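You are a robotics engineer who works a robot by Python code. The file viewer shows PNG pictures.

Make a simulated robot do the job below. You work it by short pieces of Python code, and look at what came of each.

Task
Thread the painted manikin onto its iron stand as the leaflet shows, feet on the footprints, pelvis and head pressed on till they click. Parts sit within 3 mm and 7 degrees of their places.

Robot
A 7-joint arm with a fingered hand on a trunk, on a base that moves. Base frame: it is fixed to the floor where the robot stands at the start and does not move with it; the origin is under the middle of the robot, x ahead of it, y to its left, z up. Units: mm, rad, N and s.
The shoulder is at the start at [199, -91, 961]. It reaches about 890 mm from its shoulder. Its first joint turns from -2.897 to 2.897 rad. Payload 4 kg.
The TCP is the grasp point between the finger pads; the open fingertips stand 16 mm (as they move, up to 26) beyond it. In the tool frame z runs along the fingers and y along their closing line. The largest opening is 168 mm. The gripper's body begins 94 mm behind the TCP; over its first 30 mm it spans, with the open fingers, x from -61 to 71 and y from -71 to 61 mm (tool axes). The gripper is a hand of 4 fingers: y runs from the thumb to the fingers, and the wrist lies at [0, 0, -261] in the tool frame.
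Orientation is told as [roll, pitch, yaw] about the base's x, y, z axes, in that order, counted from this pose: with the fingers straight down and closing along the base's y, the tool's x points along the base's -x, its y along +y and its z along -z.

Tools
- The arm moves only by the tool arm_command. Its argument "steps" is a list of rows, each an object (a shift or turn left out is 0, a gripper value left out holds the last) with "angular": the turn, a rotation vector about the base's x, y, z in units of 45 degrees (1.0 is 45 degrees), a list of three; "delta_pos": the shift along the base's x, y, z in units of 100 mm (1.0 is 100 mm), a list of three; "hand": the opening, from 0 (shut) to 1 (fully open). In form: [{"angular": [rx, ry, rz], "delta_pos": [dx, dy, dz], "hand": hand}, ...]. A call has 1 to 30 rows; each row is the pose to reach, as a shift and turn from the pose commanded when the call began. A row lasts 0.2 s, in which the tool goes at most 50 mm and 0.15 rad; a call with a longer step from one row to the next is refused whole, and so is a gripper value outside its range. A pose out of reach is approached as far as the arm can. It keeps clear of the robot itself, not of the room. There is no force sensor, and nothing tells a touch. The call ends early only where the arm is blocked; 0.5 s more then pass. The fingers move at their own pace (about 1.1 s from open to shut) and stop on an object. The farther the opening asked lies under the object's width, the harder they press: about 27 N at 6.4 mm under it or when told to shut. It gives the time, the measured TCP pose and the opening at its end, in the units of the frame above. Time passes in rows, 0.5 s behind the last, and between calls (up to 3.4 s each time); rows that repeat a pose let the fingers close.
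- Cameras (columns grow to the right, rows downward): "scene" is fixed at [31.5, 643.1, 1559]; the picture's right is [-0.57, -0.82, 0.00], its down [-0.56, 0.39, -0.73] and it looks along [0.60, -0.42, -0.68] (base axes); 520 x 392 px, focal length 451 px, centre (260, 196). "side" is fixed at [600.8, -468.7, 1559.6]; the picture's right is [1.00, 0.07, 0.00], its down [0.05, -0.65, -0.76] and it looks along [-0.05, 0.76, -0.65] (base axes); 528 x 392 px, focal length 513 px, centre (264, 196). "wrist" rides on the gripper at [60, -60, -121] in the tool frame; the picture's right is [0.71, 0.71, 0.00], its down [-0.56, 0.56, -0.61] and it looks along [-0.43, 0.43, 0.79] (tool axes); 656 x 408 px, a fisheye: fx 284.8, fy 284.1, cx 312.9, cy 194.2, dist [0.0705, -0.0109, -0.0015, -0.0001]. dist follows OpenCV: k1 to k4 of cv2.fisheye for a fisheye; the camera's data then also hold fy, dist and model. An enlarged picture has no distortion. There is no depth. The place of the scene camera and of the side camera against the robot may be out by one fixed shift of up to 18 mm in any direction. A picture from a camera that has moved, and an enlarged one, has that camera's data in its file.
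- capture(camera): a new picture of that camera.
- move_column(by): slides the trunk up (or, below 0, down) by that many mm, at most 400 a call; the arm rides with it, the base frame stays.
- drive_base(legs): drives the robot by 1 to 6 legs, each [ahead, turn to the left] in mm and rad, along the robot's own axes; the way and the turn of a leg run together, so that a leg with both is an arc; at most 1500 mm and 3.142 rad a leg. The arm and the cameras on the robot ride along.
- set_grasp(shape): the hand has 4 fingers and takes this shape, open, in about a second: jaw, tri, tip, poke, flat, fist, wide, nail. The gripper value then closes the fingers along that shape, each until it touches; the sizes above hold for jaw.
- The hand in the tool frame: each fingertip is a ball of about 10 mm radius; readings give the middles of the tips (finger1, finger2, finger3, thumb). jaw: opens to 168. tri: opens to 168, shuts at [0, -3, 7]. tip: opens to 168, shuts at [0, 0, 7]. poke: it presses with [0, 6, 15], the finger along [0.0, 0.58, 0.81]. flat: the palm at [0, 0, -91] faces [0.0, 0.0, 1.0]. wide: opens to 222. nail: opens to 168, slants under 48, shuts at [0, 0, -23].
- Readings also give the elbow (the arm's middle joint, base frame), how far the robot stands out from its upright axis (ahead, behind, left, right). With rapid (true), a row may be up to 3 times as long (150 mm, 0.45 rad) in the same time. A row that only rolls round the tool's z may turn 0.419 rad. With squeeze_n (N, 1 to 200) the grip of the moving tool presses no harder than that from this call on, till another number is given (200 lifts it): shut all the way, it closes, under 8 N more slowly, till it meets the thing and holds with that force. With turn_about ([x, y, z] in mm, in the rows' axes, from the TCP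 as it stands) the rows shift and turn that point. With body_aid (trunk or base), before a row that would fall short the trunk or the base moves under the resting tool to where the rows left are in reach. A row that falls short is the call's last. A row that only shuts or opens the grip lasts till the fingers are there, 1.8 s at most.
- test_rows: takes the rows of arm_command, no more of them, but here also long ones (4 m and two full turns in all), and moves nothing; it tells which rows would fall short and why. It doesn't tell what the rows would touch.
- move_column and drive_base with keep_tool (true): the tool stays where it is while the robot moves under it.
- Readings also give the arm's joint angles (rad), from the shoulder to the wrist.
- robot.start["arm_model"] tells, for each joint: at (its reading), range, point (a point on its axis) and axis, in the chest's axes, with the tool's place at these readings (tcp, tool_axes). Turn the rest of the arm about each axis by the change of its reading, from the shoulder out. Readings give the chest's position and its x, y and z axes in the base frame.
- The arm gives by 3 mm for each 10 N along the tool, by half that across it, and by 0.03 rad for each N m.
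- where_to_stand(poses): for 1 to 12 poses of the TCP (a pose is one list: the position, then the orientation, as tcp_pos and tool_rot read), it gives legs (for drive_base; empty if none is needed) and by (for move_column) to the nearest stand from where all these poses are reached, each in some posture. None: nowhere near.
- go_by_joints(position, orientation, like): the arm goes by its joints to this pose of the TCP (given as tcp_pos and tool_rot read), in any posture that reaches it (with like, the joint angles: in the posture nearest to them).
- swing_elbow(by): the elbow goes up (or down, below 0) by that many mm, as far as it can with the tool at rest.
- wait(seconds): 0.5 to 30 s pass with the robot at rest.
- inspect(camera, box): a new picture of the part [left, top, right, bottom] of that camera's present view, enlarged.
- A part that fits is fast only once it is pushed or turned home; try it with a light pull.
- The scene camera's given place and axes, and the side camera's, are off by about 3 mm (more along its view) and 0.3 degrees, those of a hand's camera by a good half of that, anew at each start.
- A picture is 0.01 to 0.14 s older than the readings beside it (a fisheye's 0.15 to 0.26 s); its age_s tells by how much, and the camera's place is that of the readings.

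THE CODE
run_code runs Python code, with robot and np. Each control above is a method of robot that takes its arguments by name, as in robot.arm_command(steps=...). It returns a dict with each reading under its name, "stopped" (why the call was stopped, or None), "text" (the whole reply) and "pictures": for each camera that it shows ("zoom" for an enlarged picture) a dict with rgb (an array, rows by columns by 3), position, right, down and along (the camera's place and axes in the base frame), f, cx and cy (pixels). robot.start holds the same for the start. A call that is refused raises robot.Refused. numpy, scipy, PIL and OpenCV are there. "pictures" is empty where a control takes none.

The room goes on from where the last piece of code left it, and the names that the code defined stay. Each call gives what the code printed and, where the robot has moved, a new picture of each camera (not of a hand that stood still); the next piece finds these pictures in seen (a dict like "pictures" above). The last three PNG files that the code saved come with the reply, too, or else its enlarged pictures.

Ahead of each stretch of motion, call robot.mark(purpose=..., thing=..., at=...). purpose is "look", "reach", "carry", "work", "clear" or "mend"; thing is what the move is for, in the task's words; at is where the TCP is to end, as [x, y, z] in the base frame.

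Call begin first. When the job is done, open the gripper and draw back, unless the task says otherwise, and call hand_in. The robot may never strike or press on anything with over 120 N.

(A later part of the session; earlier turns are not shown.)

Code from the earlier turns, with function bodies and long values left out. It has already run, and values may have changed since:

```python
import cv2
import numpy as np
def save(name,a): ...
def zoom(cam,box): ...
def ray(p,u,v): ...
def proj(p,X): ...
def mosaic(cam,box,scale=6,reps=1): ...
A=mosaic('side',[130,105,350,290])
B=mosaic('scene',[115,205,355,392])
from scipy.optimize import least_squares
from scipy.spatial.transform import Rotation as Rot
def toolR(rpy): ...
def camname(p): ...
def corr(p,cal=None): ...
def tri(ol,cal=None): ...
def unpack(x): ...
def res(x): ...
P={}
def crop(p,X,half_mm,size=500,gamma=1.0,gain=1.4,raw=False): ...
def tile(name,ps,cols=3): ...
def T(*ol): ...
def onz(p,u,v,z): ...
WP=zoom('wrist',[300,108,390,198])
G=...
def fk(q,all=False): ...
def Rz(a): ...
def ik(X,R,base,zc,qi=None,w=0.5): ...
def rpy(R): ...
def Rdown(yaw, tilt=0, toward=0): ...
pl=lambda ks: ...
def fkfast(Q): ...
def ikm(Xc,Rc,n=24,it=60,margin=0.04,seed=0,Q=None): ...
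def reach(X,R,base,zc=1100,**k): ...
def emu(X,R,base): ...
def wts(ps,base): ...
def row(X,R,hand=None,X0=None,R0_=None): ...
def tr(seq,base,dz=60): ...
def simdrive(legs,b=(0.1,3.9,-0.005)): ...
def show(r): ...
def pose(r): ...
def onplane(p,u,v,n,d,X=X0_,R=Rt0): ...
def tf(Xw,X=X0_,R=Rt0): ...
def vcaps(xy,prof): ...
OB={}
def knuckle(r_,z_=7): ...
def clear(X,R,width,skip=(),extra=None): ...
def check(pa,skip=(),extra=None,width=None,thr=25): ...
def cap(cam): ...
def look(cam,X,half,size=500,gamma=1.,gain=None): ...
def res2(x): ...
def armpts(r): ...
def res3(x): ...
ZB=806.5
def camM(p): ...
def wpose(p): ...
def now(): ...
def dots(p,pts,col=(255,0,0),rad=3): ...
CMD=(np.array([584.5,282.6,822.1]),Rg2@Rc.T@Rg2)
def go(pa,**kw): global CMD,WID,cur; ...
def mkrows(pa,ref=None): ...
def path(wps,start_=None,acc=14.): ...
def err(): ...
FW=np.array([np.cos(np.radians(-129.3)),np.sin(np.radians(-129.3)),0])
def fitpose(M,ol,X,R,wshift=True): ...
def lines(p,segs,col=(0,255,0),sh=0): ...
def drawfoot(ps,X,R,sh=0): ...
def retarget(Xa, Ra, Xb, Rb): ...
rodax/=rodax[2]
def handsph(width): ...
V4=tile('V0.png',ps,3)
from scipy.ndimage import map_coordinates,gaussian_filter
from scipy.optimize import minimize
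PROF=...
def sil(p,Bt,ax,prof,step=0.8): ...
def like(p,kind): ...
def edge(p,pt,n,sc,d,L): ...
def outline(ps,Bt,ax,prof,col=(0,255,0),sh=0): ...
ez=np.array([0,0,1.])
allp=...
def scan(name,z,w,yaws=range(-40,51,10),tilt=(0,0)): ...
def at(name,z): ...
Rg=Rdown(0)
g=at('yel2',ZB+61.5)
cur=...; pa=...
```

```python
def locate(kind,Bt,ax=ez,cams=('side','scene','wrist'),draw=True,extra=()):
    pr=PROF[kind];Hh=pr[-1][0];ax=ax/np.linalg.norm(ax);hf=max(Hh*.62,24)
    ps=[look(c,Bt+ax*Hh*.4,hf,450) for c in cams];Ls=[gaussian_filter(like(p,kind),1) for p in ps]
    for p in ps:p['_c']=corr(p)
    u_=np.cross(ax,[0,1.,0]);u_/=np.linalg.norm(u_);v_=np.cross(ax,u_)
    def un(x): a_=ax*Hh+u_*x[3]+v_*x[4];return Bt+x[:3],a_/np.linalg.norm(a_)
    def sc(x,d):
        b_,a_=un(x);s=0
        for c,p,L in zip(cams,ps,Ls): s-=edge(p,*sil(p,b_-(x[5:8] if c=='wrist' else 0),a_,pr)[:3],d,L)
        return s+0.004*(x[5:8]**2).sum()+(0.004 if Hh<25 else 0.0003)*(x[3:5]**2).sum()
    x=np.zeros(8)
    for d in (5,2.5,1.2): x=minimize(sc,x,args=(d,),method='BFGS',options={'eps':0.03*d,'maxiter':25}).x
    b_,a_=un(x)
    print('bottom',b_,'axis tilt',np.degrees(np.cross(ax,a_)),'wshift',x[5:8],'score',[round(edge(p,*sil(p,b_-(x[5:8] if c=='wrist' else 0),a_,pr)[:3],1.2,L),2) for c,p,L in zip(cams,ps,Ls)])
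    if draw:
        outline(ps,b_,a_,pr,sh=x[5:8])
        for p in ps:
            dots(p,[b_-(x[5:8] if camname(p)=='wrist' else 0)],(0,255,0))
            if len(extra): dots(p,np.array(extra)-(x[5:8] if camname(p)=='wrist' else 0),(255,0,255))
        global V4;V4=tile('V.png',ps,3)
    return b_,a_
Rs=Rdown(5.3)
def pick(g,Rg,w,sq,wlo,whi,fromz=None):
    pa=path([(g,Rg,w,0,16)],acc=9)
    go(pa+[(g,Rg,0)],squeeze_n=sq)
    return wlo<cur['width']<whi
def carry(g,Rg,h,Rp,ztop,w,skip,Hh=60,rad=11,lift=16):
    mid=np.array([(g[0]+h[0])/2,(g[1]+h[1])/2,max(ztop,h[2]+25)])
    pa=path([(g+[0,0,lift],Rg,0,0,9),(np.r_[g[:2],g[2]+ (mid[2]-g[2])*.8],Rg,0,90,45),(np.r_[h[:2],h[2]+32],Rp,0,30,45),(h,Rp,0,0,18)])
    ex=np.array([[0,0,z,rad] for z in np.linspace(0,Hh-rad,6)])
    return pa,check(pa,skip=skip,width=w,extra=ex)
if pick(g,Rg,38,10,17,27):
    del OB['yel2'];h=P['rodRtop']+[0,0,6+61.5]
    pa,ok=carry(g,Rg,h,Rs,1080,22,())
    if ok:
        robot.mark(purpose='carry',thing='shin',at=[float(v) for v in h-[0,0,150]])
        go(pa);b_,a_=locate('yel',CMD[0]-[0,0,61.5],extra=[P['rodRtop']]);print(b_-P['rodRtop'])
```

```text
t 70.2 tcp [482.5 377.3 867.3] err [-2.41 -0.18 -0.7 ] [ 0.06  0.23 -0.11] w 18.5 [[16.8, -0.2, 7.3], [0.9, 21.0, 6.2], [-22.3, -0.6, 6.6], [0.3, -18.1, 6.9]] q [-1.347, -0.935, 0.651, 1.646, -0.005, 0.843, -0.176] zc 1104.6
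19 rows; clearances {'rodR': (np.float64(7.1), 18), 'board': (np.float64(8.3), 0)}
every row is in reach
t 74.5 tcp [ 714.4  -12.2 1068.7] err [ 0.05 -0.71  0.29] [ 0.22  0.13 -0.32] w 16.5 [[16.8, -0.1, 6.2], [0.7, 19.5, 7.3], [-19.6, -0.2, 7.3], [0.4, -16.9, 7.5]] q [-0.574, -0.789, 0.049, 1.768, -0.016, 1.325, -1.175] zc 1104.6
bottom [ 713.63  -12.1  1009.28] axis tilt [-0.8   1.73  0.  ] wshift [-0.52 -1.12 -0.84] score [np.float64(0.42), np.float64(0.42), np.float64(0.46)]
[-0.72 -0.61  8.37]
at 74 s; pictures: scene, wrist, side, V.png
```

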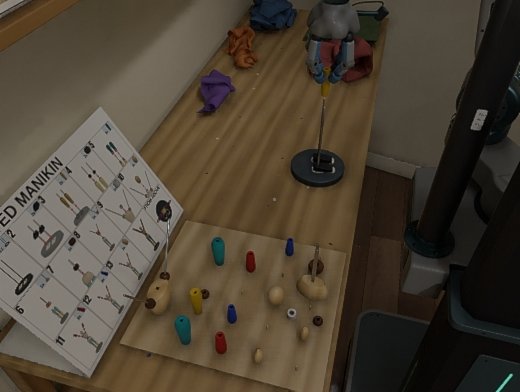

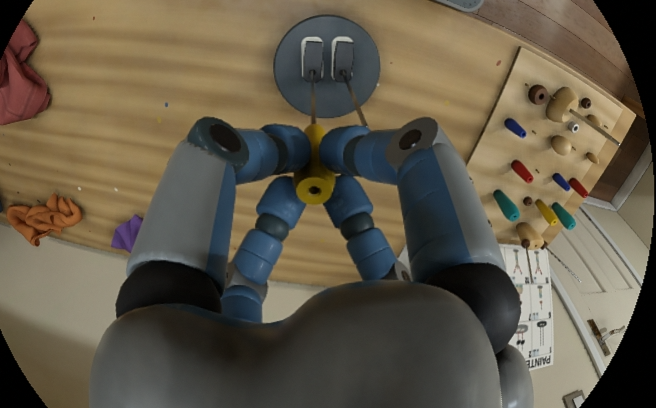

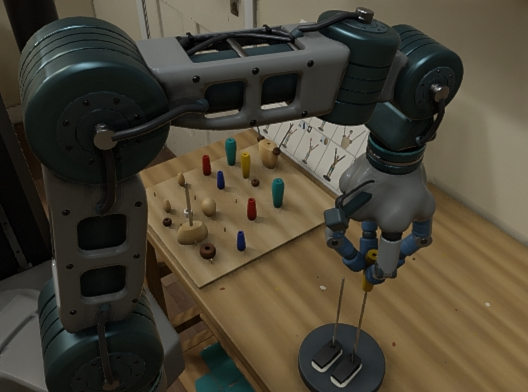

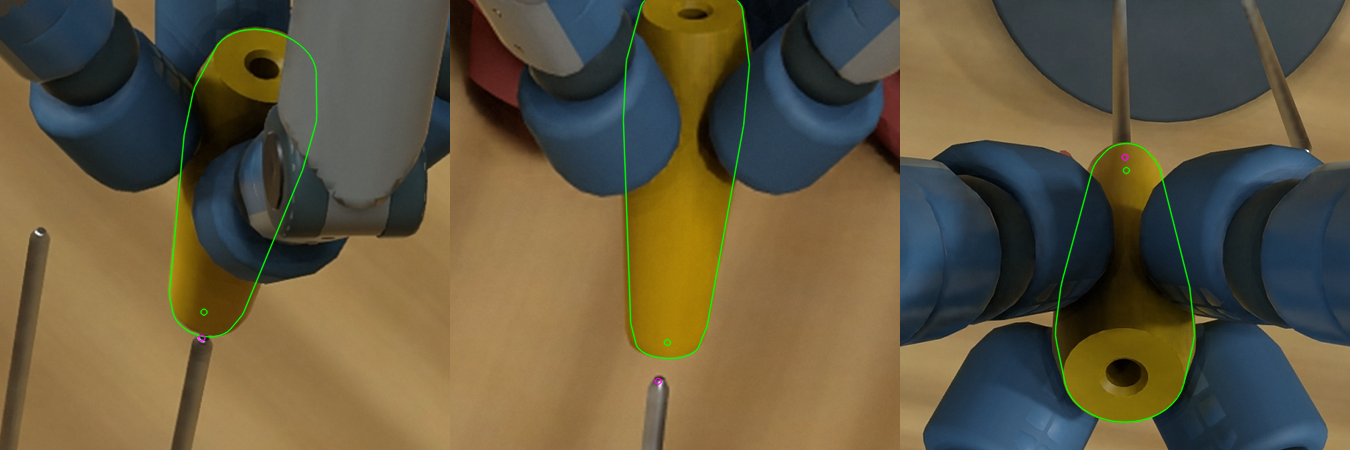

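```python
def align(a_,ax):
    v=np.cross(a_,ax);s=np.linalg.norm(v);return Rot.from_rotvec(v/max(s,1e-9)*np.arcsin(min(s,1))).as_matrix()
def start_on(b_,a_,tip,ax,depth=16,k=1.0):
    ax=ax/np.linalg.norm(ax);D=Rot.from_rotvec(Rot.from_matrix(align(a_,ax)).as_rotvec()*k).as_matrix()
    X1=tip+D@(CMD[0]-b_);R1=D@CMD[1];hgt=(b_-tip)@ax
    pa=path([(X1+ax*min(3,hgt*.5),R1,0,1,5),(X1-ax*5,R1,0,0,4),(X1-ax*depth,R1,0,0,8)],acc=6)
    return go(pa)
def on_rod(kind,tip,ax,depth,tol=2.0,**k):
    ax=ax/np.linalg.norm(ax);e=tip-ax*depth;b_,a_=locate(kind,e,ax,**k);d=b_-e
    print('off',d);return abs(d@ax)<3 and np.linalg.norm(d-ax*(d@ax))<tol,b_
def slide(ztcp,w,thing,v=28):
    X2=CMD[0]-rodax*(CMD[0][2]-ztcp);pa=path([(X2,None,0,0,v)],acc=11);go(pa)
    robot.mark(purpose='clear',thing=thing,at=[float(v) for v in X2+[0,0,120]]);go([(CMD[0],CMD[1],w)])
start_on(b_,a_,P['rodRtop'],rodax)
ok,b_=on_rod('yel',P['rodRtop'],rodax,16)
if ok:
    slide(917,36,'shin')
    b_,a_=locate('yel',P['rodRbot']+[0,0,14.8])
```

```text
t 76.4 tcp [ 712.4  -11.6 1043.6] err [-0.65 -0.06 -0.44] [0.27 0.28 0.15] w 16.0 [[16.8, -0.1, 6.2], [0.7, 19.5, 7.3], [-19.7, 0.6, 6.8], [0.4, -16.9, 7.5]] q [-0.552, -0.827, 0.037, 1.874, 0.003, 1.197, -1.183] zc 1104.6
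bottom [714.45 -11.49 983.19] axis tilt [0.29 0.05 0.  ] wshift [-0.77  0.23  0.04] score [np.float64(0.41), np.float64(0.51), np.float64(0.46)]
off [ 0.01  0.06 -1.73]
t 78.3 tcp [713.3 -12.3 916.9] err [-0.44 -0.28 -0.1 ] [0.26 0.39 0.15] w 16.6 [[16.8, -0.1, 6.2], [0.7, 19.5, 7.3], [-19.7, 0.6, 6.8], [0.4, -16.9, 7.5]] q [-0.525, -0.862, 0.25, 2.082, 0.002, 0.775, -1.175] zc 1104.6
t 79.3 tcp [713.6 -12.1 916.8] err [-0.14 -0.08 -0.2 ] [0.27 0.28 0.15] w 38.6 [[26.2, 0.1, 6.7], [-0.4, 28.4, 7.3], [-27.6, 0.3, 6.0], [0.2, -28.1, 6.8]] q [-0.525, -0.862, 0.251, 2.082, 0.002, 0.773, -1.175] zc 1104.6
bottom [714.12 -12.51 830.49] axis tilt [-0.29  0.51  0.  ] wshift [ 0.66  0.82 -0.14] score [np.float64(0.49), np.float64(0.61), np.float64(0.69)]
at 79 s; pictures: scene, wrist, side, V.png
```

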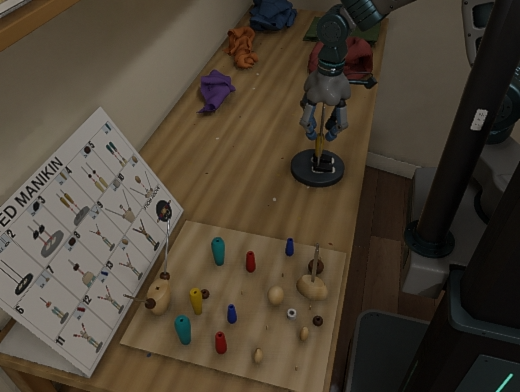

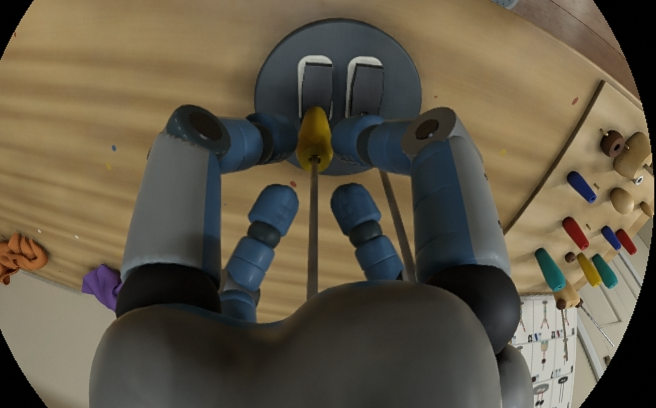

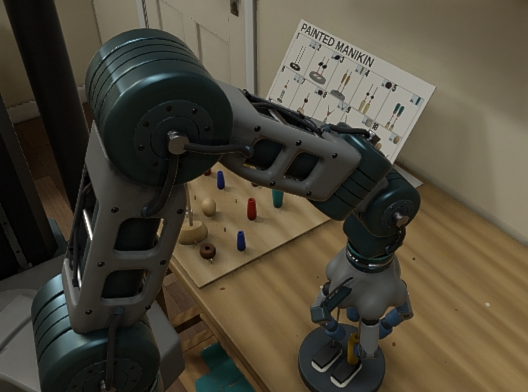

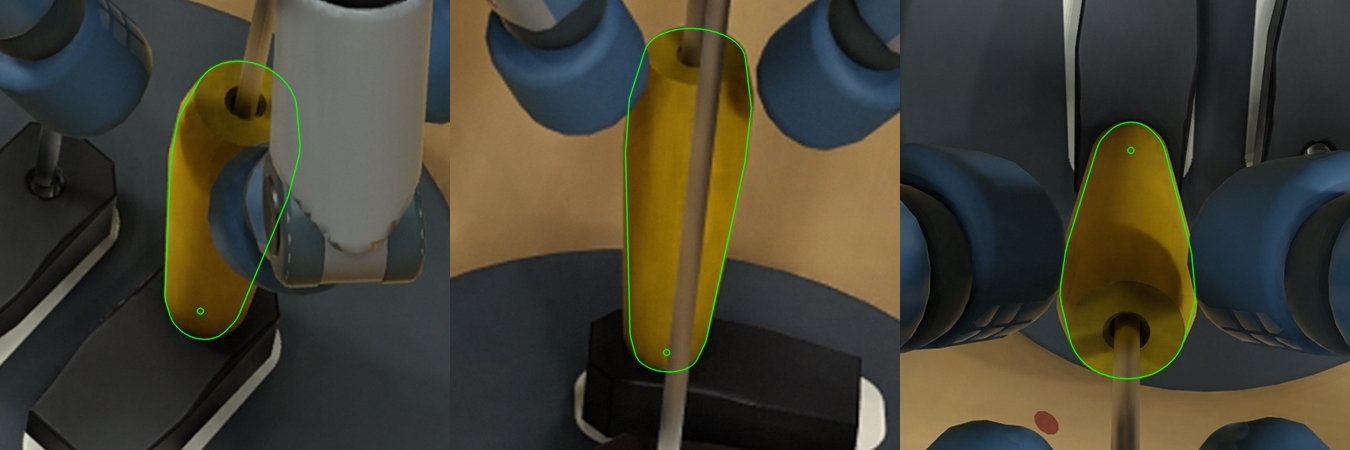

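```python
def reach_to(g,Rg,w,thing,skip=(),up=150,hi=190,w0=None,side=(0,0),low=0,do=True):
    pa=path([(CMD[0]+rodax*up,None,w0,min(42,up*.45),45),(np.r_[g[:2]+side,g[2]+hi],Rg,w,95,45),(g+[0,0,22],Rg,w,5,30),(g+[0,0,low],Rg,w,0,12)])
    ok=check(pa,skip=skip)
    if ok and do:
        robot.mark(purpose='reach',thing=thing,at=[float(v) for v in g]);return go(pa)
OB['shinR']=[(P['rodRbot']+[0,0,22],P['rodRbot']+[0,0,71],11)]
Rg=Rdown(-8);g=at('yel1',ZB+61.5)
reach_to(g,Rg,36,'shin',do=False,side=(-10,-10))
```

```text
24 rows; clearances {'yel1': (np.float64(6.6), 23), 'rodL': (np.float64(12.3), 2), 'rodR': (np.float64(15.1), 2), 'chest': (np.float64(16.5), 23), 'teal1': (np.float64(17.7), 23), 'shinR': (np.float64(18.2), 0)}
every row is in reach
at 79 s; pictures: scene, wrist, side
```

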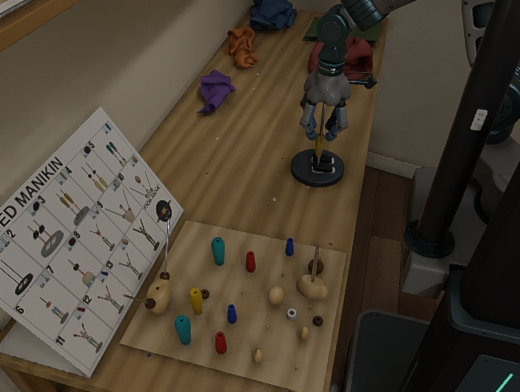

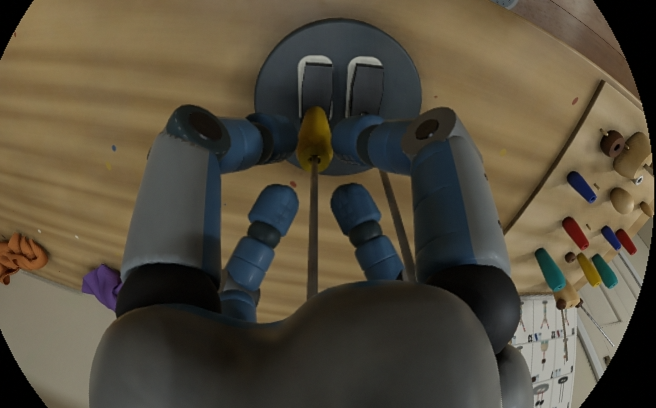

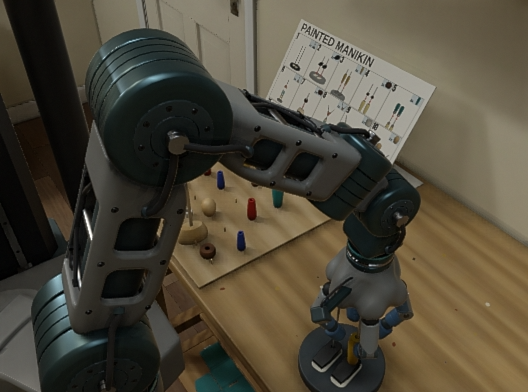

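```python
def shut(sq,lo,hi):
    go([(CMD[0],CMD[1],0)],squeeze_n=sq);return lo<cur['width']<hi
def carry(g,Rg,h,Rp,w,Hh,rad,skip=(),lift=16,ztop=1075,side=(0,0),over=32,vv=45):
    pa=path([(g+[0,0,lift],Rg,0,0,9),(np.r_[g[:2]+side,ztop],Rg,0,90,vv),(np.r_[h[:2],h[2]+over],Rp,0,over-2,vv),(h,Rp,0,0,18)])
    ex=np.array([[0,0,z,rad] for z in np.linspace(0,Hh-rad,6)])
    return pa,check(pa,skip=skip,width=w,extra=ex)
if reach_to(g,Rg,36,'shin',side=(-10,-10)) and shut(10,15,27):
    del OB['yel1'];h=P['rodLtop']+[0,0,6+60]
    pa,ok=carry(g,Rg,h,Rs,20,61,11,side=(-15,-15))
    if ok:
        robot.mark(purpose='carry',thing='shin',at=[float(v) for v in h-[0,0,150]])
        go(pa);b_,a_=locate('yel',CMD[0]-[0,0,60],extra=[P['rodLtop']]);print(b_-P['rodLtop'])
```

```text
24 rows; clearances {'yel1': (np.float64(6.6), 23), 'rodL': (np.float64(12.3), 2), 'rodR': (np.float64(15.1), 2), 'chest': (np.float64(16.5), 23), 'teal1': (np.float64(17.7), 23), 'shinR': (np.float64(18.2), 0)}
every row is in reach
t 84.4 tcp [495.7 466.6 868. ] err [-2.17 -2.04  0.  ] [ 0.22 -0.09  0.09] w 37.8 [[26.2, 0.1, 6.7], [-0.4, 28.4, 7.3], [-27.9, -0.9, 7.5], [0.2, -28.1, 6.8]] q [-1.511, -0.742, 0.902, 1.183, 0.002, 1.051, -0.077] zc 1104.6
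t 85.7 tcp [495.8 466.8 868. ] err [-2.07 -1.84  0.  ] [ 0.33 -0.1   0.09] w 19.5 [[18.9, -0.1, 6.0], [-0.5, 19.1, 6.6], [-16.9, -0.2, 5.8], [-0.2, -18.7, 5.6]] q [-1.511, -0.742, 0.902, 1.183, 0.002, 1.051, -0.077] zc 1104.6
20 rows; clearances {'rodL': (np.float64(4.6), 19), 'board': (np.float64(7.4), 0), 'knee1': (np.float64(18.4), 0), 'teal1': (np.float64(21.1), 0), 'chest': (np.float64(21.4), 0)}
every row is in reach
t 90.2 tcp [ 683.5    9.7 1067.8] err [-1.17 -2.75  0.74] [ 0.26 -0.32  0.2 ] w 19.9 [[18.9, -0.1, 6.0], [-0.1, 17.8, 7.1], [-16.9, -0.2, 5.8], [-0.2, -18.7, 5.6]] q [-0.581, -0.89, -0.014, 1.847, -0.005, 1.306, -1.084] zc 1104.6
bottom [ 683.25   10.37 1006.45] axis tilt [-0.22 -0.59  0.  ] wshift [0.23 0.09 0.37] score [np.float64(0.43), np.float64(0.51), np.float64(0.44)]
[-1.42 -2.08  5.4 ]
at 90 s; pictures: scene, wrist, side, V.png
```

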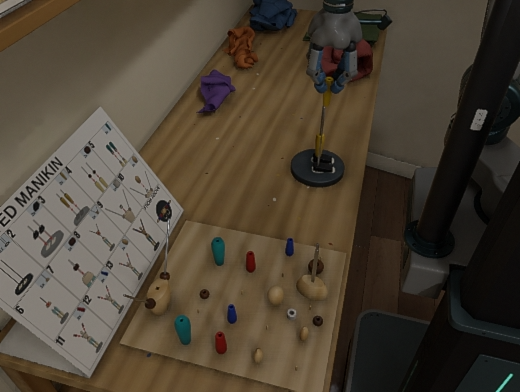

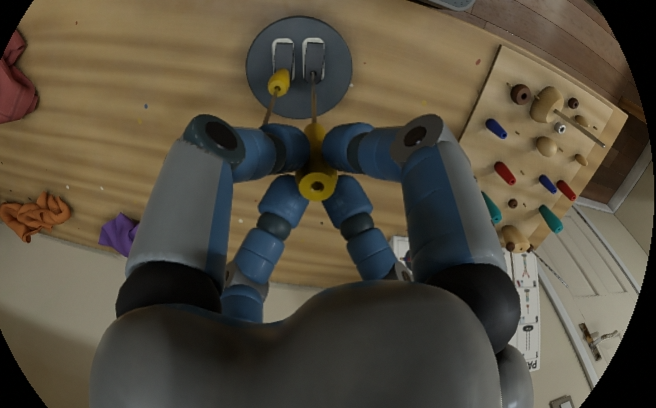

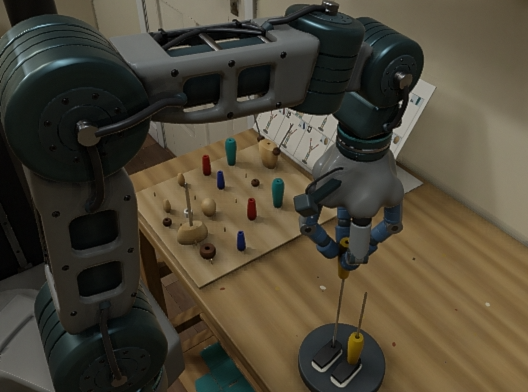

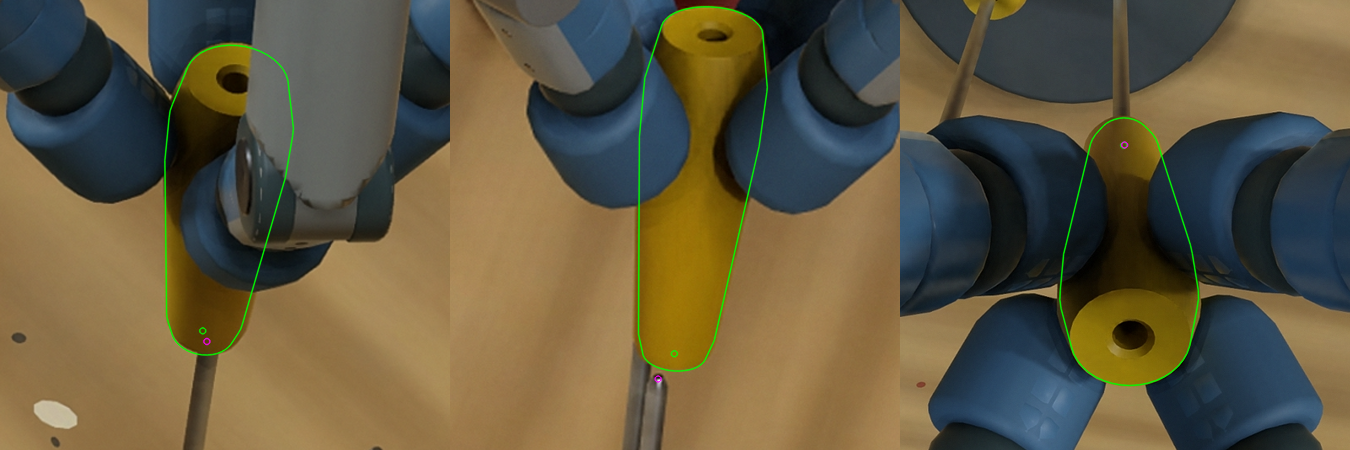

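```python
def lateral(d,ax): ax=ax/np.linalg.norm(ax);return d-ax*(d@ax)
def line_up(kind,b_,a_,tip,ax,tol=1.3,gap=3.5,k=1.0,**kw):
    ax=ax/np.linalg.norm(ax)
    for it in range(2):
        if np.linalg.norm(lateral(b_-tip,ax))<tol: break
        D=Rot.from_rotvec(Rot.from_matrix(align(a_,ax)).as_rotvec()*k).as_matrix();e=tip+ax*min(gap,(b_-tip)@ax)
        go(path([(e+D@(CMD[0]-b_),D@CMD[1],0,0,6)],acc=6));b_,a_=locate(kind,e,D@a_,extra=[tip],**kw);print('lateral',lateral(b_-tip,ax))
    return b_,a_,np.linalg.norm(lateral(b_-tip,ax))<tol+.4
b_,a_,ok=line_up('yel',b_,a_,P['rodLtop'],rodax)
if ok:
    start_on(b_,a_,P['rodLtop'],rodax);ok,b_=on_rod('yel',P['rodLtop'],rodax,16)
if ok:
    slide(917,36,'shin');b_,a_=locate('yel',P['rodLbot']+[0,0,14.8])
```

```text
t 91.0 tcp [ 686.8   12.5 1067.2] err [ 0.44 -2.04  2.05] [ 0.04 -0.1   0.09] w 19.9 [[18.9, -0.1, 6.0], [-0.1, 17.8, 7.1], [-16.9, -0.2, 5.8], [-0.2, -18.7, 5.6]] q [-0.588, -0.881, 0.002, 1.831, -0.014, 1.312, -1.077] zc 1104.6
bottom [ 685.14   12.98 1006.18] axis tilt [-0.35  0.13 -0.  ] wshift [0.28 0.13 0.37] score [np.float64(0.44), np.float64(0.45), np.float64(0.44)]
lateral [0.5  0.51 0.  ]
t 92.3 tcp [ 684.6   12.4 1046. ] err [-1.24 -1.19  1.96] [ 0.11 -0.21  0.14] w 19.9 [[18.9, -0.1, 6.0], [-0.1, 17.8, 7.1], [-16.9, -0.2, 5.8], [-0.2, -18.7, 5.6]] q [-0.572, -0.895, 0.012, 1.892, -0.019, 1.232, -1.072] zc 1104.6
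bottom [684.86  12.42 985.35] axis tilt [-0.1   0.02 -0.  ] wshift [-0.12 -0.96 -0.35] score [np.float64(0.42), np.float64(0.51), np.float64(0.43)]
off [0.11 0.03 0.29]
t 94.0 tcp [684.7  11.9 918.1] err [-1.84 -1.21  1.1 ] [ 0.12 -0.33  0.14] w 19.0 [[18.2, 0.2, 6.1], [0.5, 17.6, 6.6], [-16.9, -0.2, 5.8], [-0.2, -18.7, 5.6]] q [-0.545, -0.935, 0.223, 2.117, -0.009, 0.794, -1.073] zc 1104.7
t 95.0 tcp [684.3  12.  918. ] err [-2.24 -1.11  1.  ] [ 0.11 -0.21  0.14] w 36.8 [[27.1, -0.1, 5.8], [-0.1, 28.1, 6.6], [-28.3, 0.4, 5.2], [0.3, -27.8, 7.5]] q [-0.545, -0.935, 0.225, 2.115, -0.009, 0.796, -1.073] zc 1104.6
bottom [685.09  12.06 830.6 ] axis tilt [-0.03  0.67  0.  ] wshift [-0.21 -0.05  0.23] score [np.float64(0.45), np.float64(0.58), np.float64(0.69)]
at 95 s; pictures: scene, wrist, side, V.png
```

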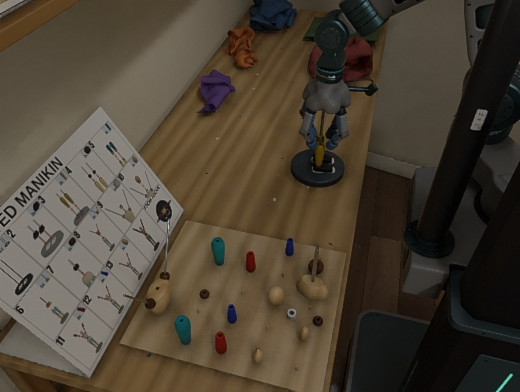

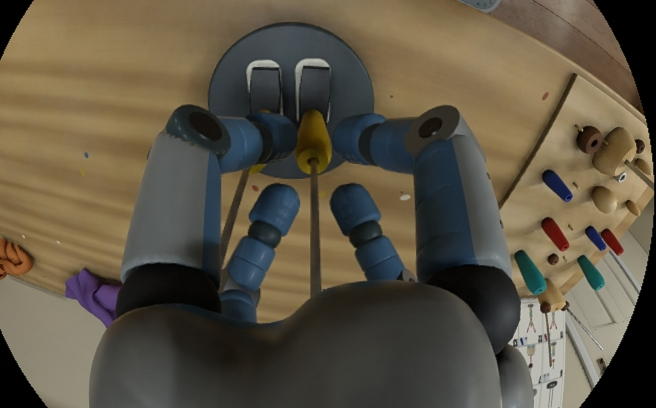

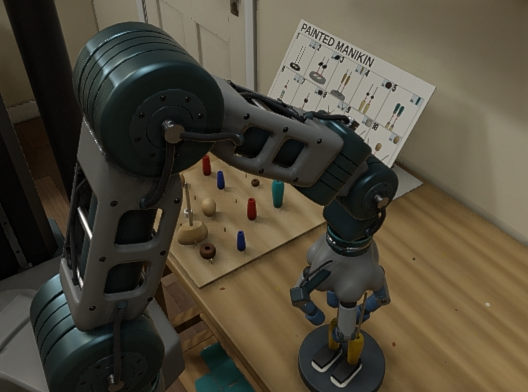

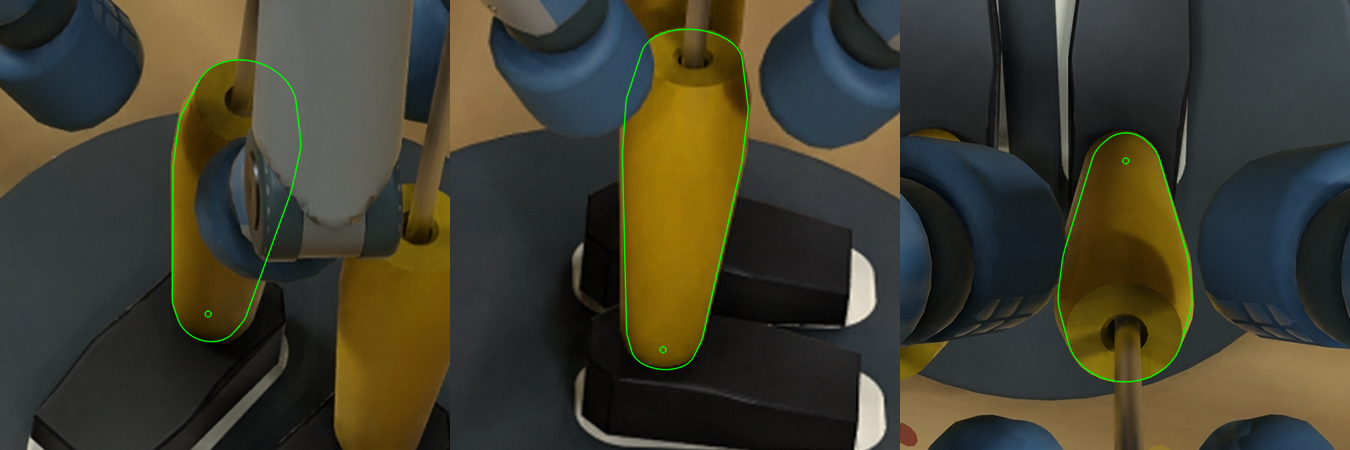

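```python
OB['shinL']=[(P['rodLbot']+[0,0,22],P['rodLbot']+[0,0,71],11)]
def topeg(name): OB.pop(name,None);OB['p_'+name]=vcaps(P[name],[(0,11,2)])
for k in('yel1','yel2','foot2'): topeg(k)
scan('knee1',826.5,32);scan('knee2',826.5,32)
```

```text
-40 chest -11.3 | -30 chest -8.6 | -20 chest -7.8 | -10 chest -3.4 | 0 chest 2.3 | 10 chest 4.3 | 20 p_yel1 1.1 | 30 p_yel1 -3.2 | 40 chest -7.9 | 50 chest -11.3 | 
-40 pelvis -2.0 | -30 pelvis -6.5 | -20 peg6 -9.1 | -10 peg6 -11.2 | 0 hand2 -9.0 | 10 hand2 -12.7 | 20 hand2 -11.2 | 30 hand2 -6.2 | 40 pelvis -1.4 | 50 pelvis -2.0 |
at 95 s; pictures: none, as the robot has not moved
```

```python
pa_=[(207,1003),(240,1018),(280,1019),(340,1003),(385,978),(401,953),(385,939),(350,935),(290,944),(240,966),(213,988)]
pb_=[(804,938),(820,917),(860,913),(930,932),(965,960),(979,990),(965,1010),(925,1015),(870,1002),(825,972)]
pw_=[(1525,770),(1545,782),(1550,820),(1535,870),(1480,925),(1455,924),(1438,895),(1440,850),(1465,800),(1495,777)]
def ell(x):
    r=[]
    for p,pts in((G[3],pa_),(G[4],pb_),(G[5],pw_)):
        for u,v in pts:
            d=Rz(-x[3])@(onz(p,u,v,x[2])-x[:3]);r.append((np.hypot(d[0]/x[4],d[1]/x[5])-1)*15)
    return r
s=least_squares(ell,[410,263,842,30,24,13]);print(s.x,np.std(s.fun));PELV=s.x
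print('spine base',[onz(G[3],u,v,s.x[2])[:2] for u,v in[(302,986),(325,983)]],[onz(G[4],u,v,s.x[2])[:2] for u,v in[(878,965),(897,974),(906,962)]],P['spine'])
def silE(p,Bt,R,prof):
    a_=np.linspace(0,2*np.pi,48,endpoint=False)
    uv=proj(corr(p),np.concatenate([Bt+np.c_[ra*np.cos(a_),rb*np.sin(a_),h+0*a_]@R.T for h,ra,rb in prof]))
    return cv2.convexHull(uv.astype(np.float32))[:,0].astype(float)
def outlineE(ps,Bt,R,prof,col=(0,255,0),sh=0):
    for p in ps:
        im=p['rgb'].astype(np.uint8).copy();cv2.polylines(im,[np.round(silE(p,Bt-(sh if camname(p)=='wrist' else 0),R,prof)*8-4).astype(np.int32)],True,col,1,cv2.LINE_AA,3);p['rgb']=im
Hp=s.x[2]-ZB;PPEL=[(0,29,15),(5,32,17.5),(12,32.5,18),(26,29,16.5),(Hp,s.x[4],s.x[5])]
pc=np.r_[s.x[:2],ZB];ps=[crop(A,pc+[0,0,18],45,450),crop(B,pc+[0,0,18],45,450,gain=1.7),crop(WP,pc+[0,0,18],45,450)]
outlineE(ps,pc,Rz(s.x[3]),PPEL);_=tile('V.png',ps)
pd=Rz(s.x[3])[:,0]
OB['pelvis']=[(pc+[0,0,12]-pd*15,pc+[0,0,12]+pd*15,18),(pc+[0,0,23]-pd*13,pc+[0,0,23]+pd*13,15)];OB['spine']=[(pc,P['spine']-[0,0,2],4.5)]
def scan2(name,z,w,yaws,tilt=(0,0),off=(0,0)):
    for y in yaws:
        m={}
        for dz in (0,8,15,30,50,80):
            for k,v in clear(np.r_[P[name][:2]+off,z+dz],Rdown(y,*tilt),w,skip=(name,'board')).items():
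                if k!='board': m[k]=min(m.get(k,1e9),v)
        print(y,[(k,int(round(m[k]))) for k in sorted(m,key=m.get)[:3]])
scan2('knee1',826.5,28,range(0,21,5));scan2('knee2',826.5,28,range(35,66,5))
SHAPE='tip';scan2('knee2',826.5,28,range(-90,90,15));SHAPE='jaw'
```

```text
[409.18 262.08 843.77  27.31  22.51  12.3 ] 0.44800088396016846
spine base [array([408.39, 258.62]), array([413.62, 260.03])] [array([410.99, 265.36]), array([406.39, 263.35]), array([407.83, 259.36])] [409.61 262.24 953.05]
0 [('chest', 3), ('p_yel1', 11), ('blue1', 11)]
5 [('chest', 7), ('p_yel1', 8), ('blue1', 9)]
10 [('chest', 6), ('p_yel1', 6), ('blue1', 8)]
15 [('chest', 4), ('p_yel1', 4), ('blue1', 9)]
20 [('p_yel1', 2), ('chest', 3), ('blue1', 10)]
35 [('hand2', -3), ('neck', 1), ('pelvis', 3)]
40 [('hand2', 0), ('pelvis', 1), ('neck', 1)]
45 [('pelvis', 0), ('neck', 1), ('hand2', 3)]
50 [('spine', -1), ('pelvis', 0), ('peg6', 0)]
55 [('spine', -4), ('peg6', -2), ('pelvis', 0)]
60 [('spine', -5), ('peg6', -4), ('pelvis', 1)]
65 [('peg6', -6), ('spine', -3), ('pelvis', 3)]
-90 [('hand1', -9), ('peg6', -7), ('spine', 7)]
-75 [('peg6', 0), ('neck', 6), ('spine', 7)]
-60 [('neck', 2), ('peg6', 6), ('spine', 7)]
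-45 [('spine', 0), ('neck', 1), ('waist', 2)]
-30 [('spine', -16), ('waist', 4), ('neck', 5)]
-15 [('hand2', 0), ('spine', 2), ('neck', 11)]
0 [('hand2', -8), ('spine', 7), ('peg1', 10)]
15 [('hand2', -12), ('head', 4), ('spine', 7)]
30 [('hand2', -6), ('head', 2), ('pelvis', 5)]
45 [('pelvis', 0), ('hand2', 3), ('peg6', 3)]
60 [('spine', -5), ('peg6', -4), ('pelvis', 1)]
75 [('peg6', -9), ('spine', 5), ('pelvis', 8)]
at 95 s; pictures: V.png
```

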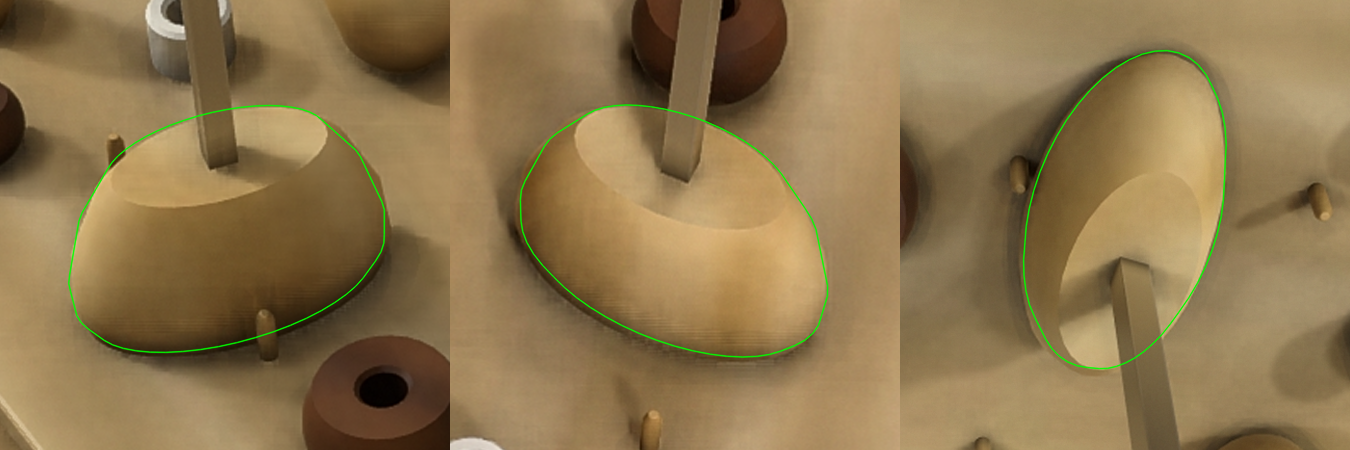

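```python
Rg=Rdown(8);g=at('knee1',826.3)
pa=path([(CMD[0]+rodax*150,None,None,42,45),(g+[-5,-35,215],Rg,29,95,45),(g+[-3,-10,85],Rg,29,25,35),(g+[0,0,20],Rg,29,0,20)])
def wristpt(Xw,half=22,size=450,gamma=.7):
    p=look('wrist',Xw,half,size,gamma);return p
def truepose():
    # hand camera's data, averaged with the TCP reading
    X,R=now();return X,R
if check(pa):
    robot.mark(purpose='reach',thing='knee',at=[float(v) for v in g]);go(pa)
    Xn,Rn=err();b_,a_=locate('knee',at('knee1',ZB))
```

```text
22 rows; clearances {'rodR': (np.float64(11.6), 2), 'rodL': (np.float64(14.4), 3), 'chest': (np.float64(14.8), 21), 'knee1': (np.float64(15.0), 21), 'shinR': (np.float64(15.9), 0), 'p_yel1': (np.float64(16.0), 21), 'shinL': (np.float64(17.5), 0), 'board': (np.float64(20.3), 21), 'blue1': (np.float64(20.5), 21)}
every row is in reach
t 99.8 tcp [521.3 439.3 845.3] err [-1.47 -1.51 -1.  ] [ 0.1  -0.28 -0.15] w 29.3 [[23.9, 0.4, 5.9], [-0.1, 24.1, 5.7], [-23.4, 0.9, 7.0], [0.3, -23.7, 7.0]] q [-1.442, -0.77, 0.888, 1.292, 0.003, 0.958, -0.391] zc 1104.3
settled [519.17 440.41 846.19] err [-3.6  -0.4  -0.11] [ 0.1  -0.08 -0.19]
bottom [522.22 440.18 806.48] axis tilt [-2.53  4.61  0.  ] wshift [ 1.05 -2.37  2.13] score [np.float64(-0.0), np.float64(0.6), np.float64(0.54)]
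at 100 s; pictures: scene, wrist, side, V.png
```

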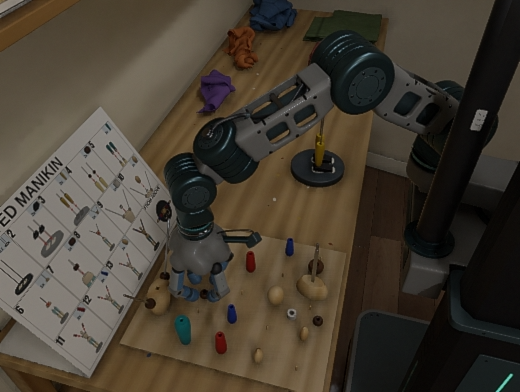

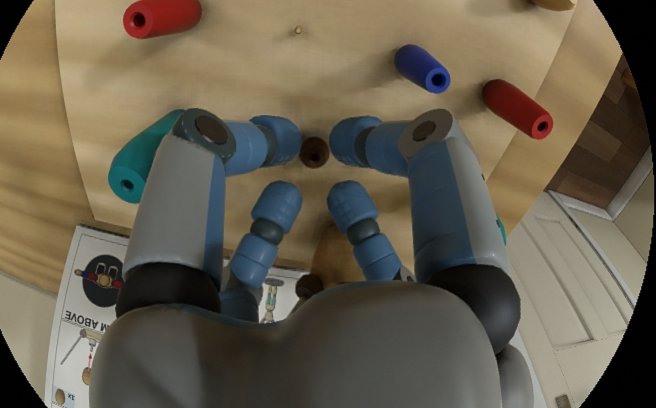

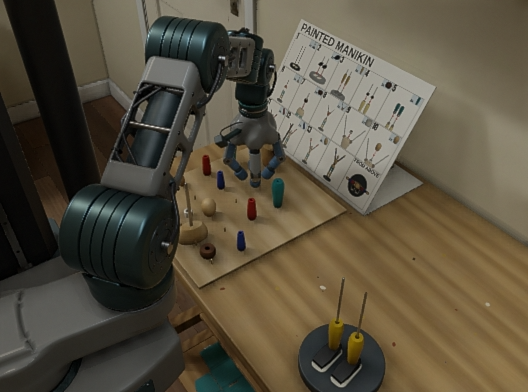

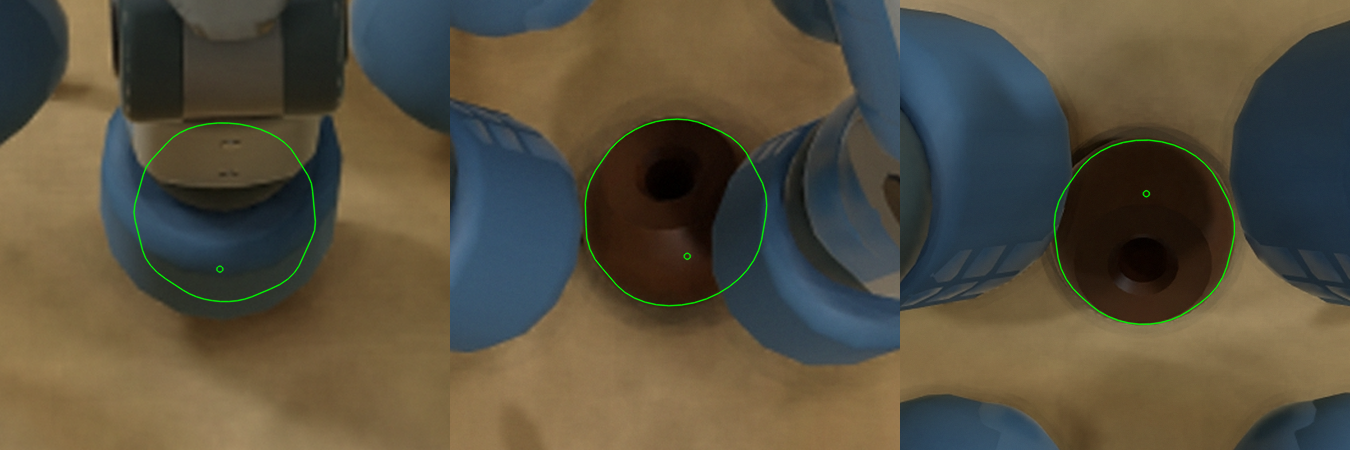

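```python
def handerr(p,u,v,Xw):
    Xn,Rn=wpose(p);m=onz(p,u,v,Xw[2]);e=Xn+(Xw-m)-CMD[0];print('hand err by picture',e);return e
e=handerr(V4[2],1143,264,P['knee1'])
gc=g-[e[0],e[1],0]+[0,0,0.2]
go(path([(gc,Rg,29,0,8)],acc=8))
print('z',cur['tcp_pos'][2])
if shut(3,8,24):
    go([(gc+[0,0,z],Rg,0) for z in (2,7,14,21,26)])
Xn,Rn=err()
ps=[look('scene',Xn+[0,0,-12],28,450,gamma=.6),look('side',Xn+[0,0,-12],28,450,gamma=.6),look('wrist',Xn+[0,0,-12],28,450,gamma=.6)];V4=tile('V.png',ps)
```

```text
hand err by picture [-1.85 -1.22 -0.11]
t 100.8 tcp [523.2 442.  825.2] err [-1.42 -0.03 -1.3 ] [ 0.1  -0.28 -0.15] w 29.3 [[23.9, 0.4, 5.9], [-0.1, 24.1, 5.7], [-23.4, 0.9, 7.0], [0.3, -23.7, 7.0]] q [-1.45, -0.756, 0.941, 1.272, 0.003, 0.925, -0.396] zc 1104.2
z 825.2
t 101.9 tcp [523.4 442.1 825.5] err [-1.22  0.07 -1.  ] [ 0.21 -0.26 -0.15] w 15.6 [[17.2, -0.1, 6.5], [-0.1, 19.2, 5.9], [-17.4, 0.1, 6.0], [-0.2, -14.7, 7.0]] q [-1.449, -0.757, 0.939, 1.274, 0.003, 0.925, -0.396] zc 1104.2
t 103.4 tcp [523.2 441.4 851.1] err [-1.42 -0.63 -1.4 ] [ 0.21 -0.26 -0.15] w 0.0 [[11.9, -0.4, 8.1], [0.6, 12.0, 8.2], [-12.1, -0.2, 8.1], [0.2, -9.3, 7.8]] q [-1.445, -0.763, 0.883, 1.279, 0.003, 0.974, -0.394] zc 1104.2
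settled [522.19 441.08 852.  ] err [-2.43 -0.95 -0.5 ] [ 0.14 -0.04 -0.2 ]
at 103 s; pictures: scene, wrist, side, V.png
```

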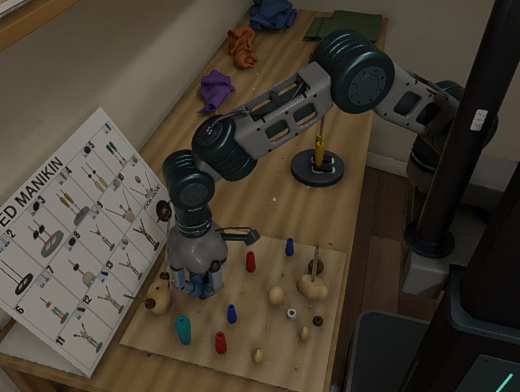

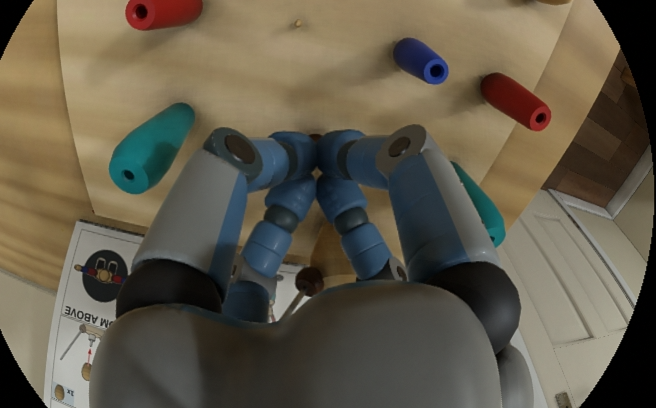

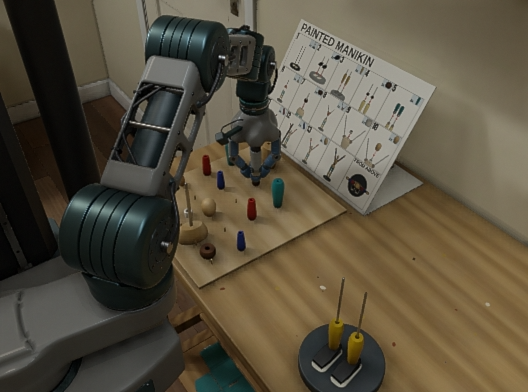

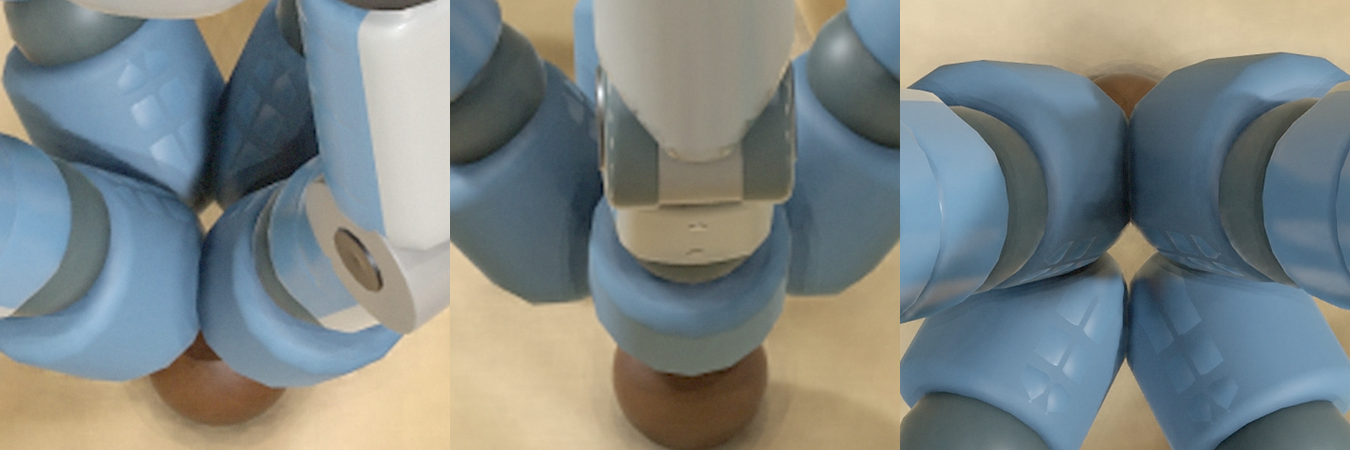

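```python
robot.mark(purpose='mend',thing='knee',at=[float(v) for v in gc-[0,0,3]])
gc=gc+[0,0.6,0]
go([(gc+[0,0,24],Rg,29),(gc+[0,0,20],Rg,29),(gc+[0,0,14],Rg,29),(gc+[0,0,7],Rg,29),(gc+[0,0,2],Rg,29),(gc+[0,0,-1.5],Rg,29),(gc+[0,0,-3.5],Rg,29),(gc+[0,0,-3.5],Rg,29)],squeeze_n=10)
Xn,Rn=err()
ps=[look('scene',Xn+[0,0,-10],36,450,gamma=.6),look('side',Xn+[0,0,-10],36,450,gamma=.6),look('wrist',Xn+[0,0,-10],32,450,gamma=.6)]
for p in ps: dots(p,[P['knee1']],(255,255,0));dots(p,Xn+np.array(cur['fingertips'])@Rn.T)
V4=tile('V.png',ps)
```

```text
t 105.4 tcp [523.9 441.2 825.2] err [-0.72 -1.43  2.2 ] [ 0.21 -0.26 -0.15] w 29.7 [[23.8, 0.1, 7.0], [0.1, 24.6, 7.3], [-24.0, 0.8, 6.7], [-0.2, -23.6, 6.2]] q [-1.447, -0.759, 0.941, 1.274, 0.002, 0.922, -0.394] zc 1104.3
settled [522.55 441.52 825.19] err [-2.07 -1.1   2.19] [ 0.21 -0.16 -0.21]
at 105 s; pictures: scene, wrist, side, V.png
```

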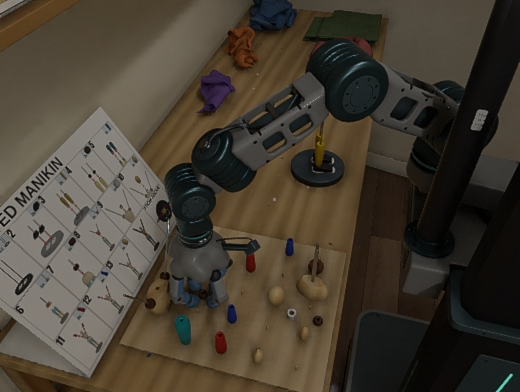

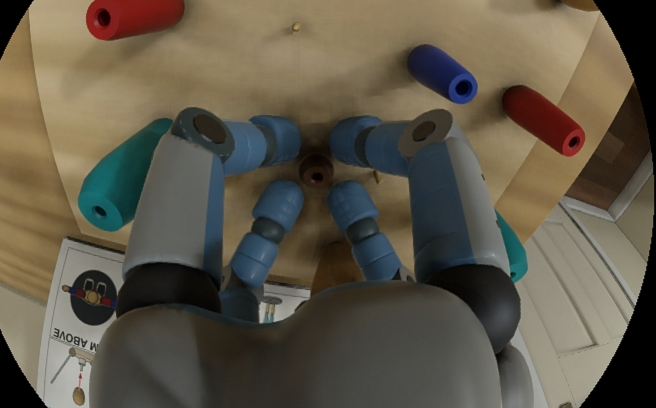

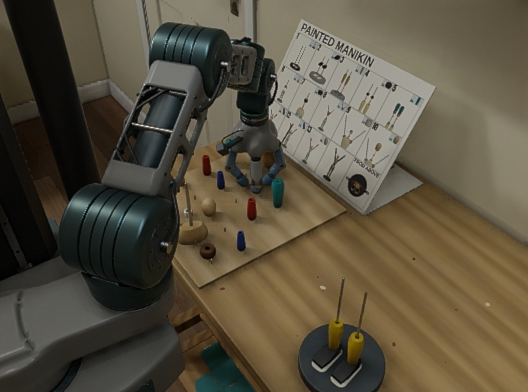

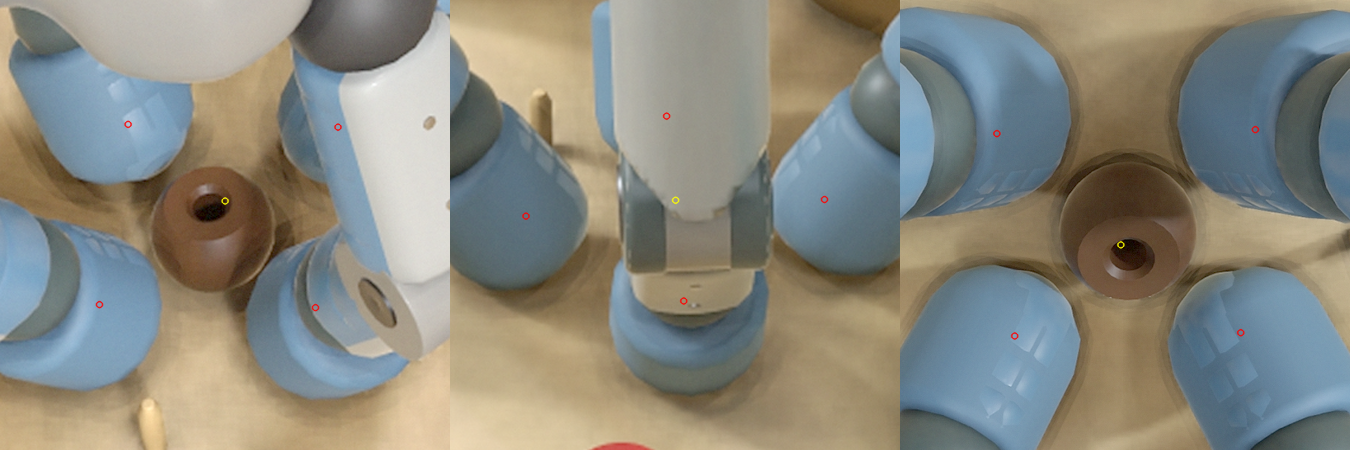

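```python
gc2=CMD[0]+[0,0,2.8]
go([(gc2,Rg,29),(gc2,Rg,0)],squeeze_n=10)
ps=[look('scene',gc2+[0,0,-10],28,450,gamma=.6),look('wrist',gc2+[0,0,-10],24,450,gamma=.6)]
go([(gc2+[0,0,z],Rg,0) for z in (2,5,7)])
ps+=[look('scene',gc2+[0,0,-10],28,450,gamma=.6),look('wrist',gc2+[0,0,-3],24,450,gamma=.6)]
V4=tile('V.png',ps,4)
```

```text
t 106.3 tcp [523.9 441.5 825.7] err [-0.72 -1.13 -0.1 ] [ 0.21 -0.26 -0.15] w 15.5 [[18.1, -0.4, 6.9], [0.3, 17.0, 6.6], [-18.3, 0.6, 7.2], [-0.2, -17.4, 6.8]] q [-1.449, -0.759, 0.939, 1.274, 0.002, 0.923, -0.394] zc 1104.3
t 107.4 tcp [523.3 443.2 834. ] err [-1.32  0.57  1.2 ] [ 0.21 -0.26 -0.15] w 11.0 [[12.3, -0.3, 5.1], [-0.3, 11.5, 5.2], [-10.4, 0.2, 5.1], [0.2, -12.2, 6.6]] q [-1.447, -0.759, 0.922, 1.274, 0.003, 0.941, -0.396] zc 1104.2
at 107 s; pictures: scene, wrist, side, V.png
```

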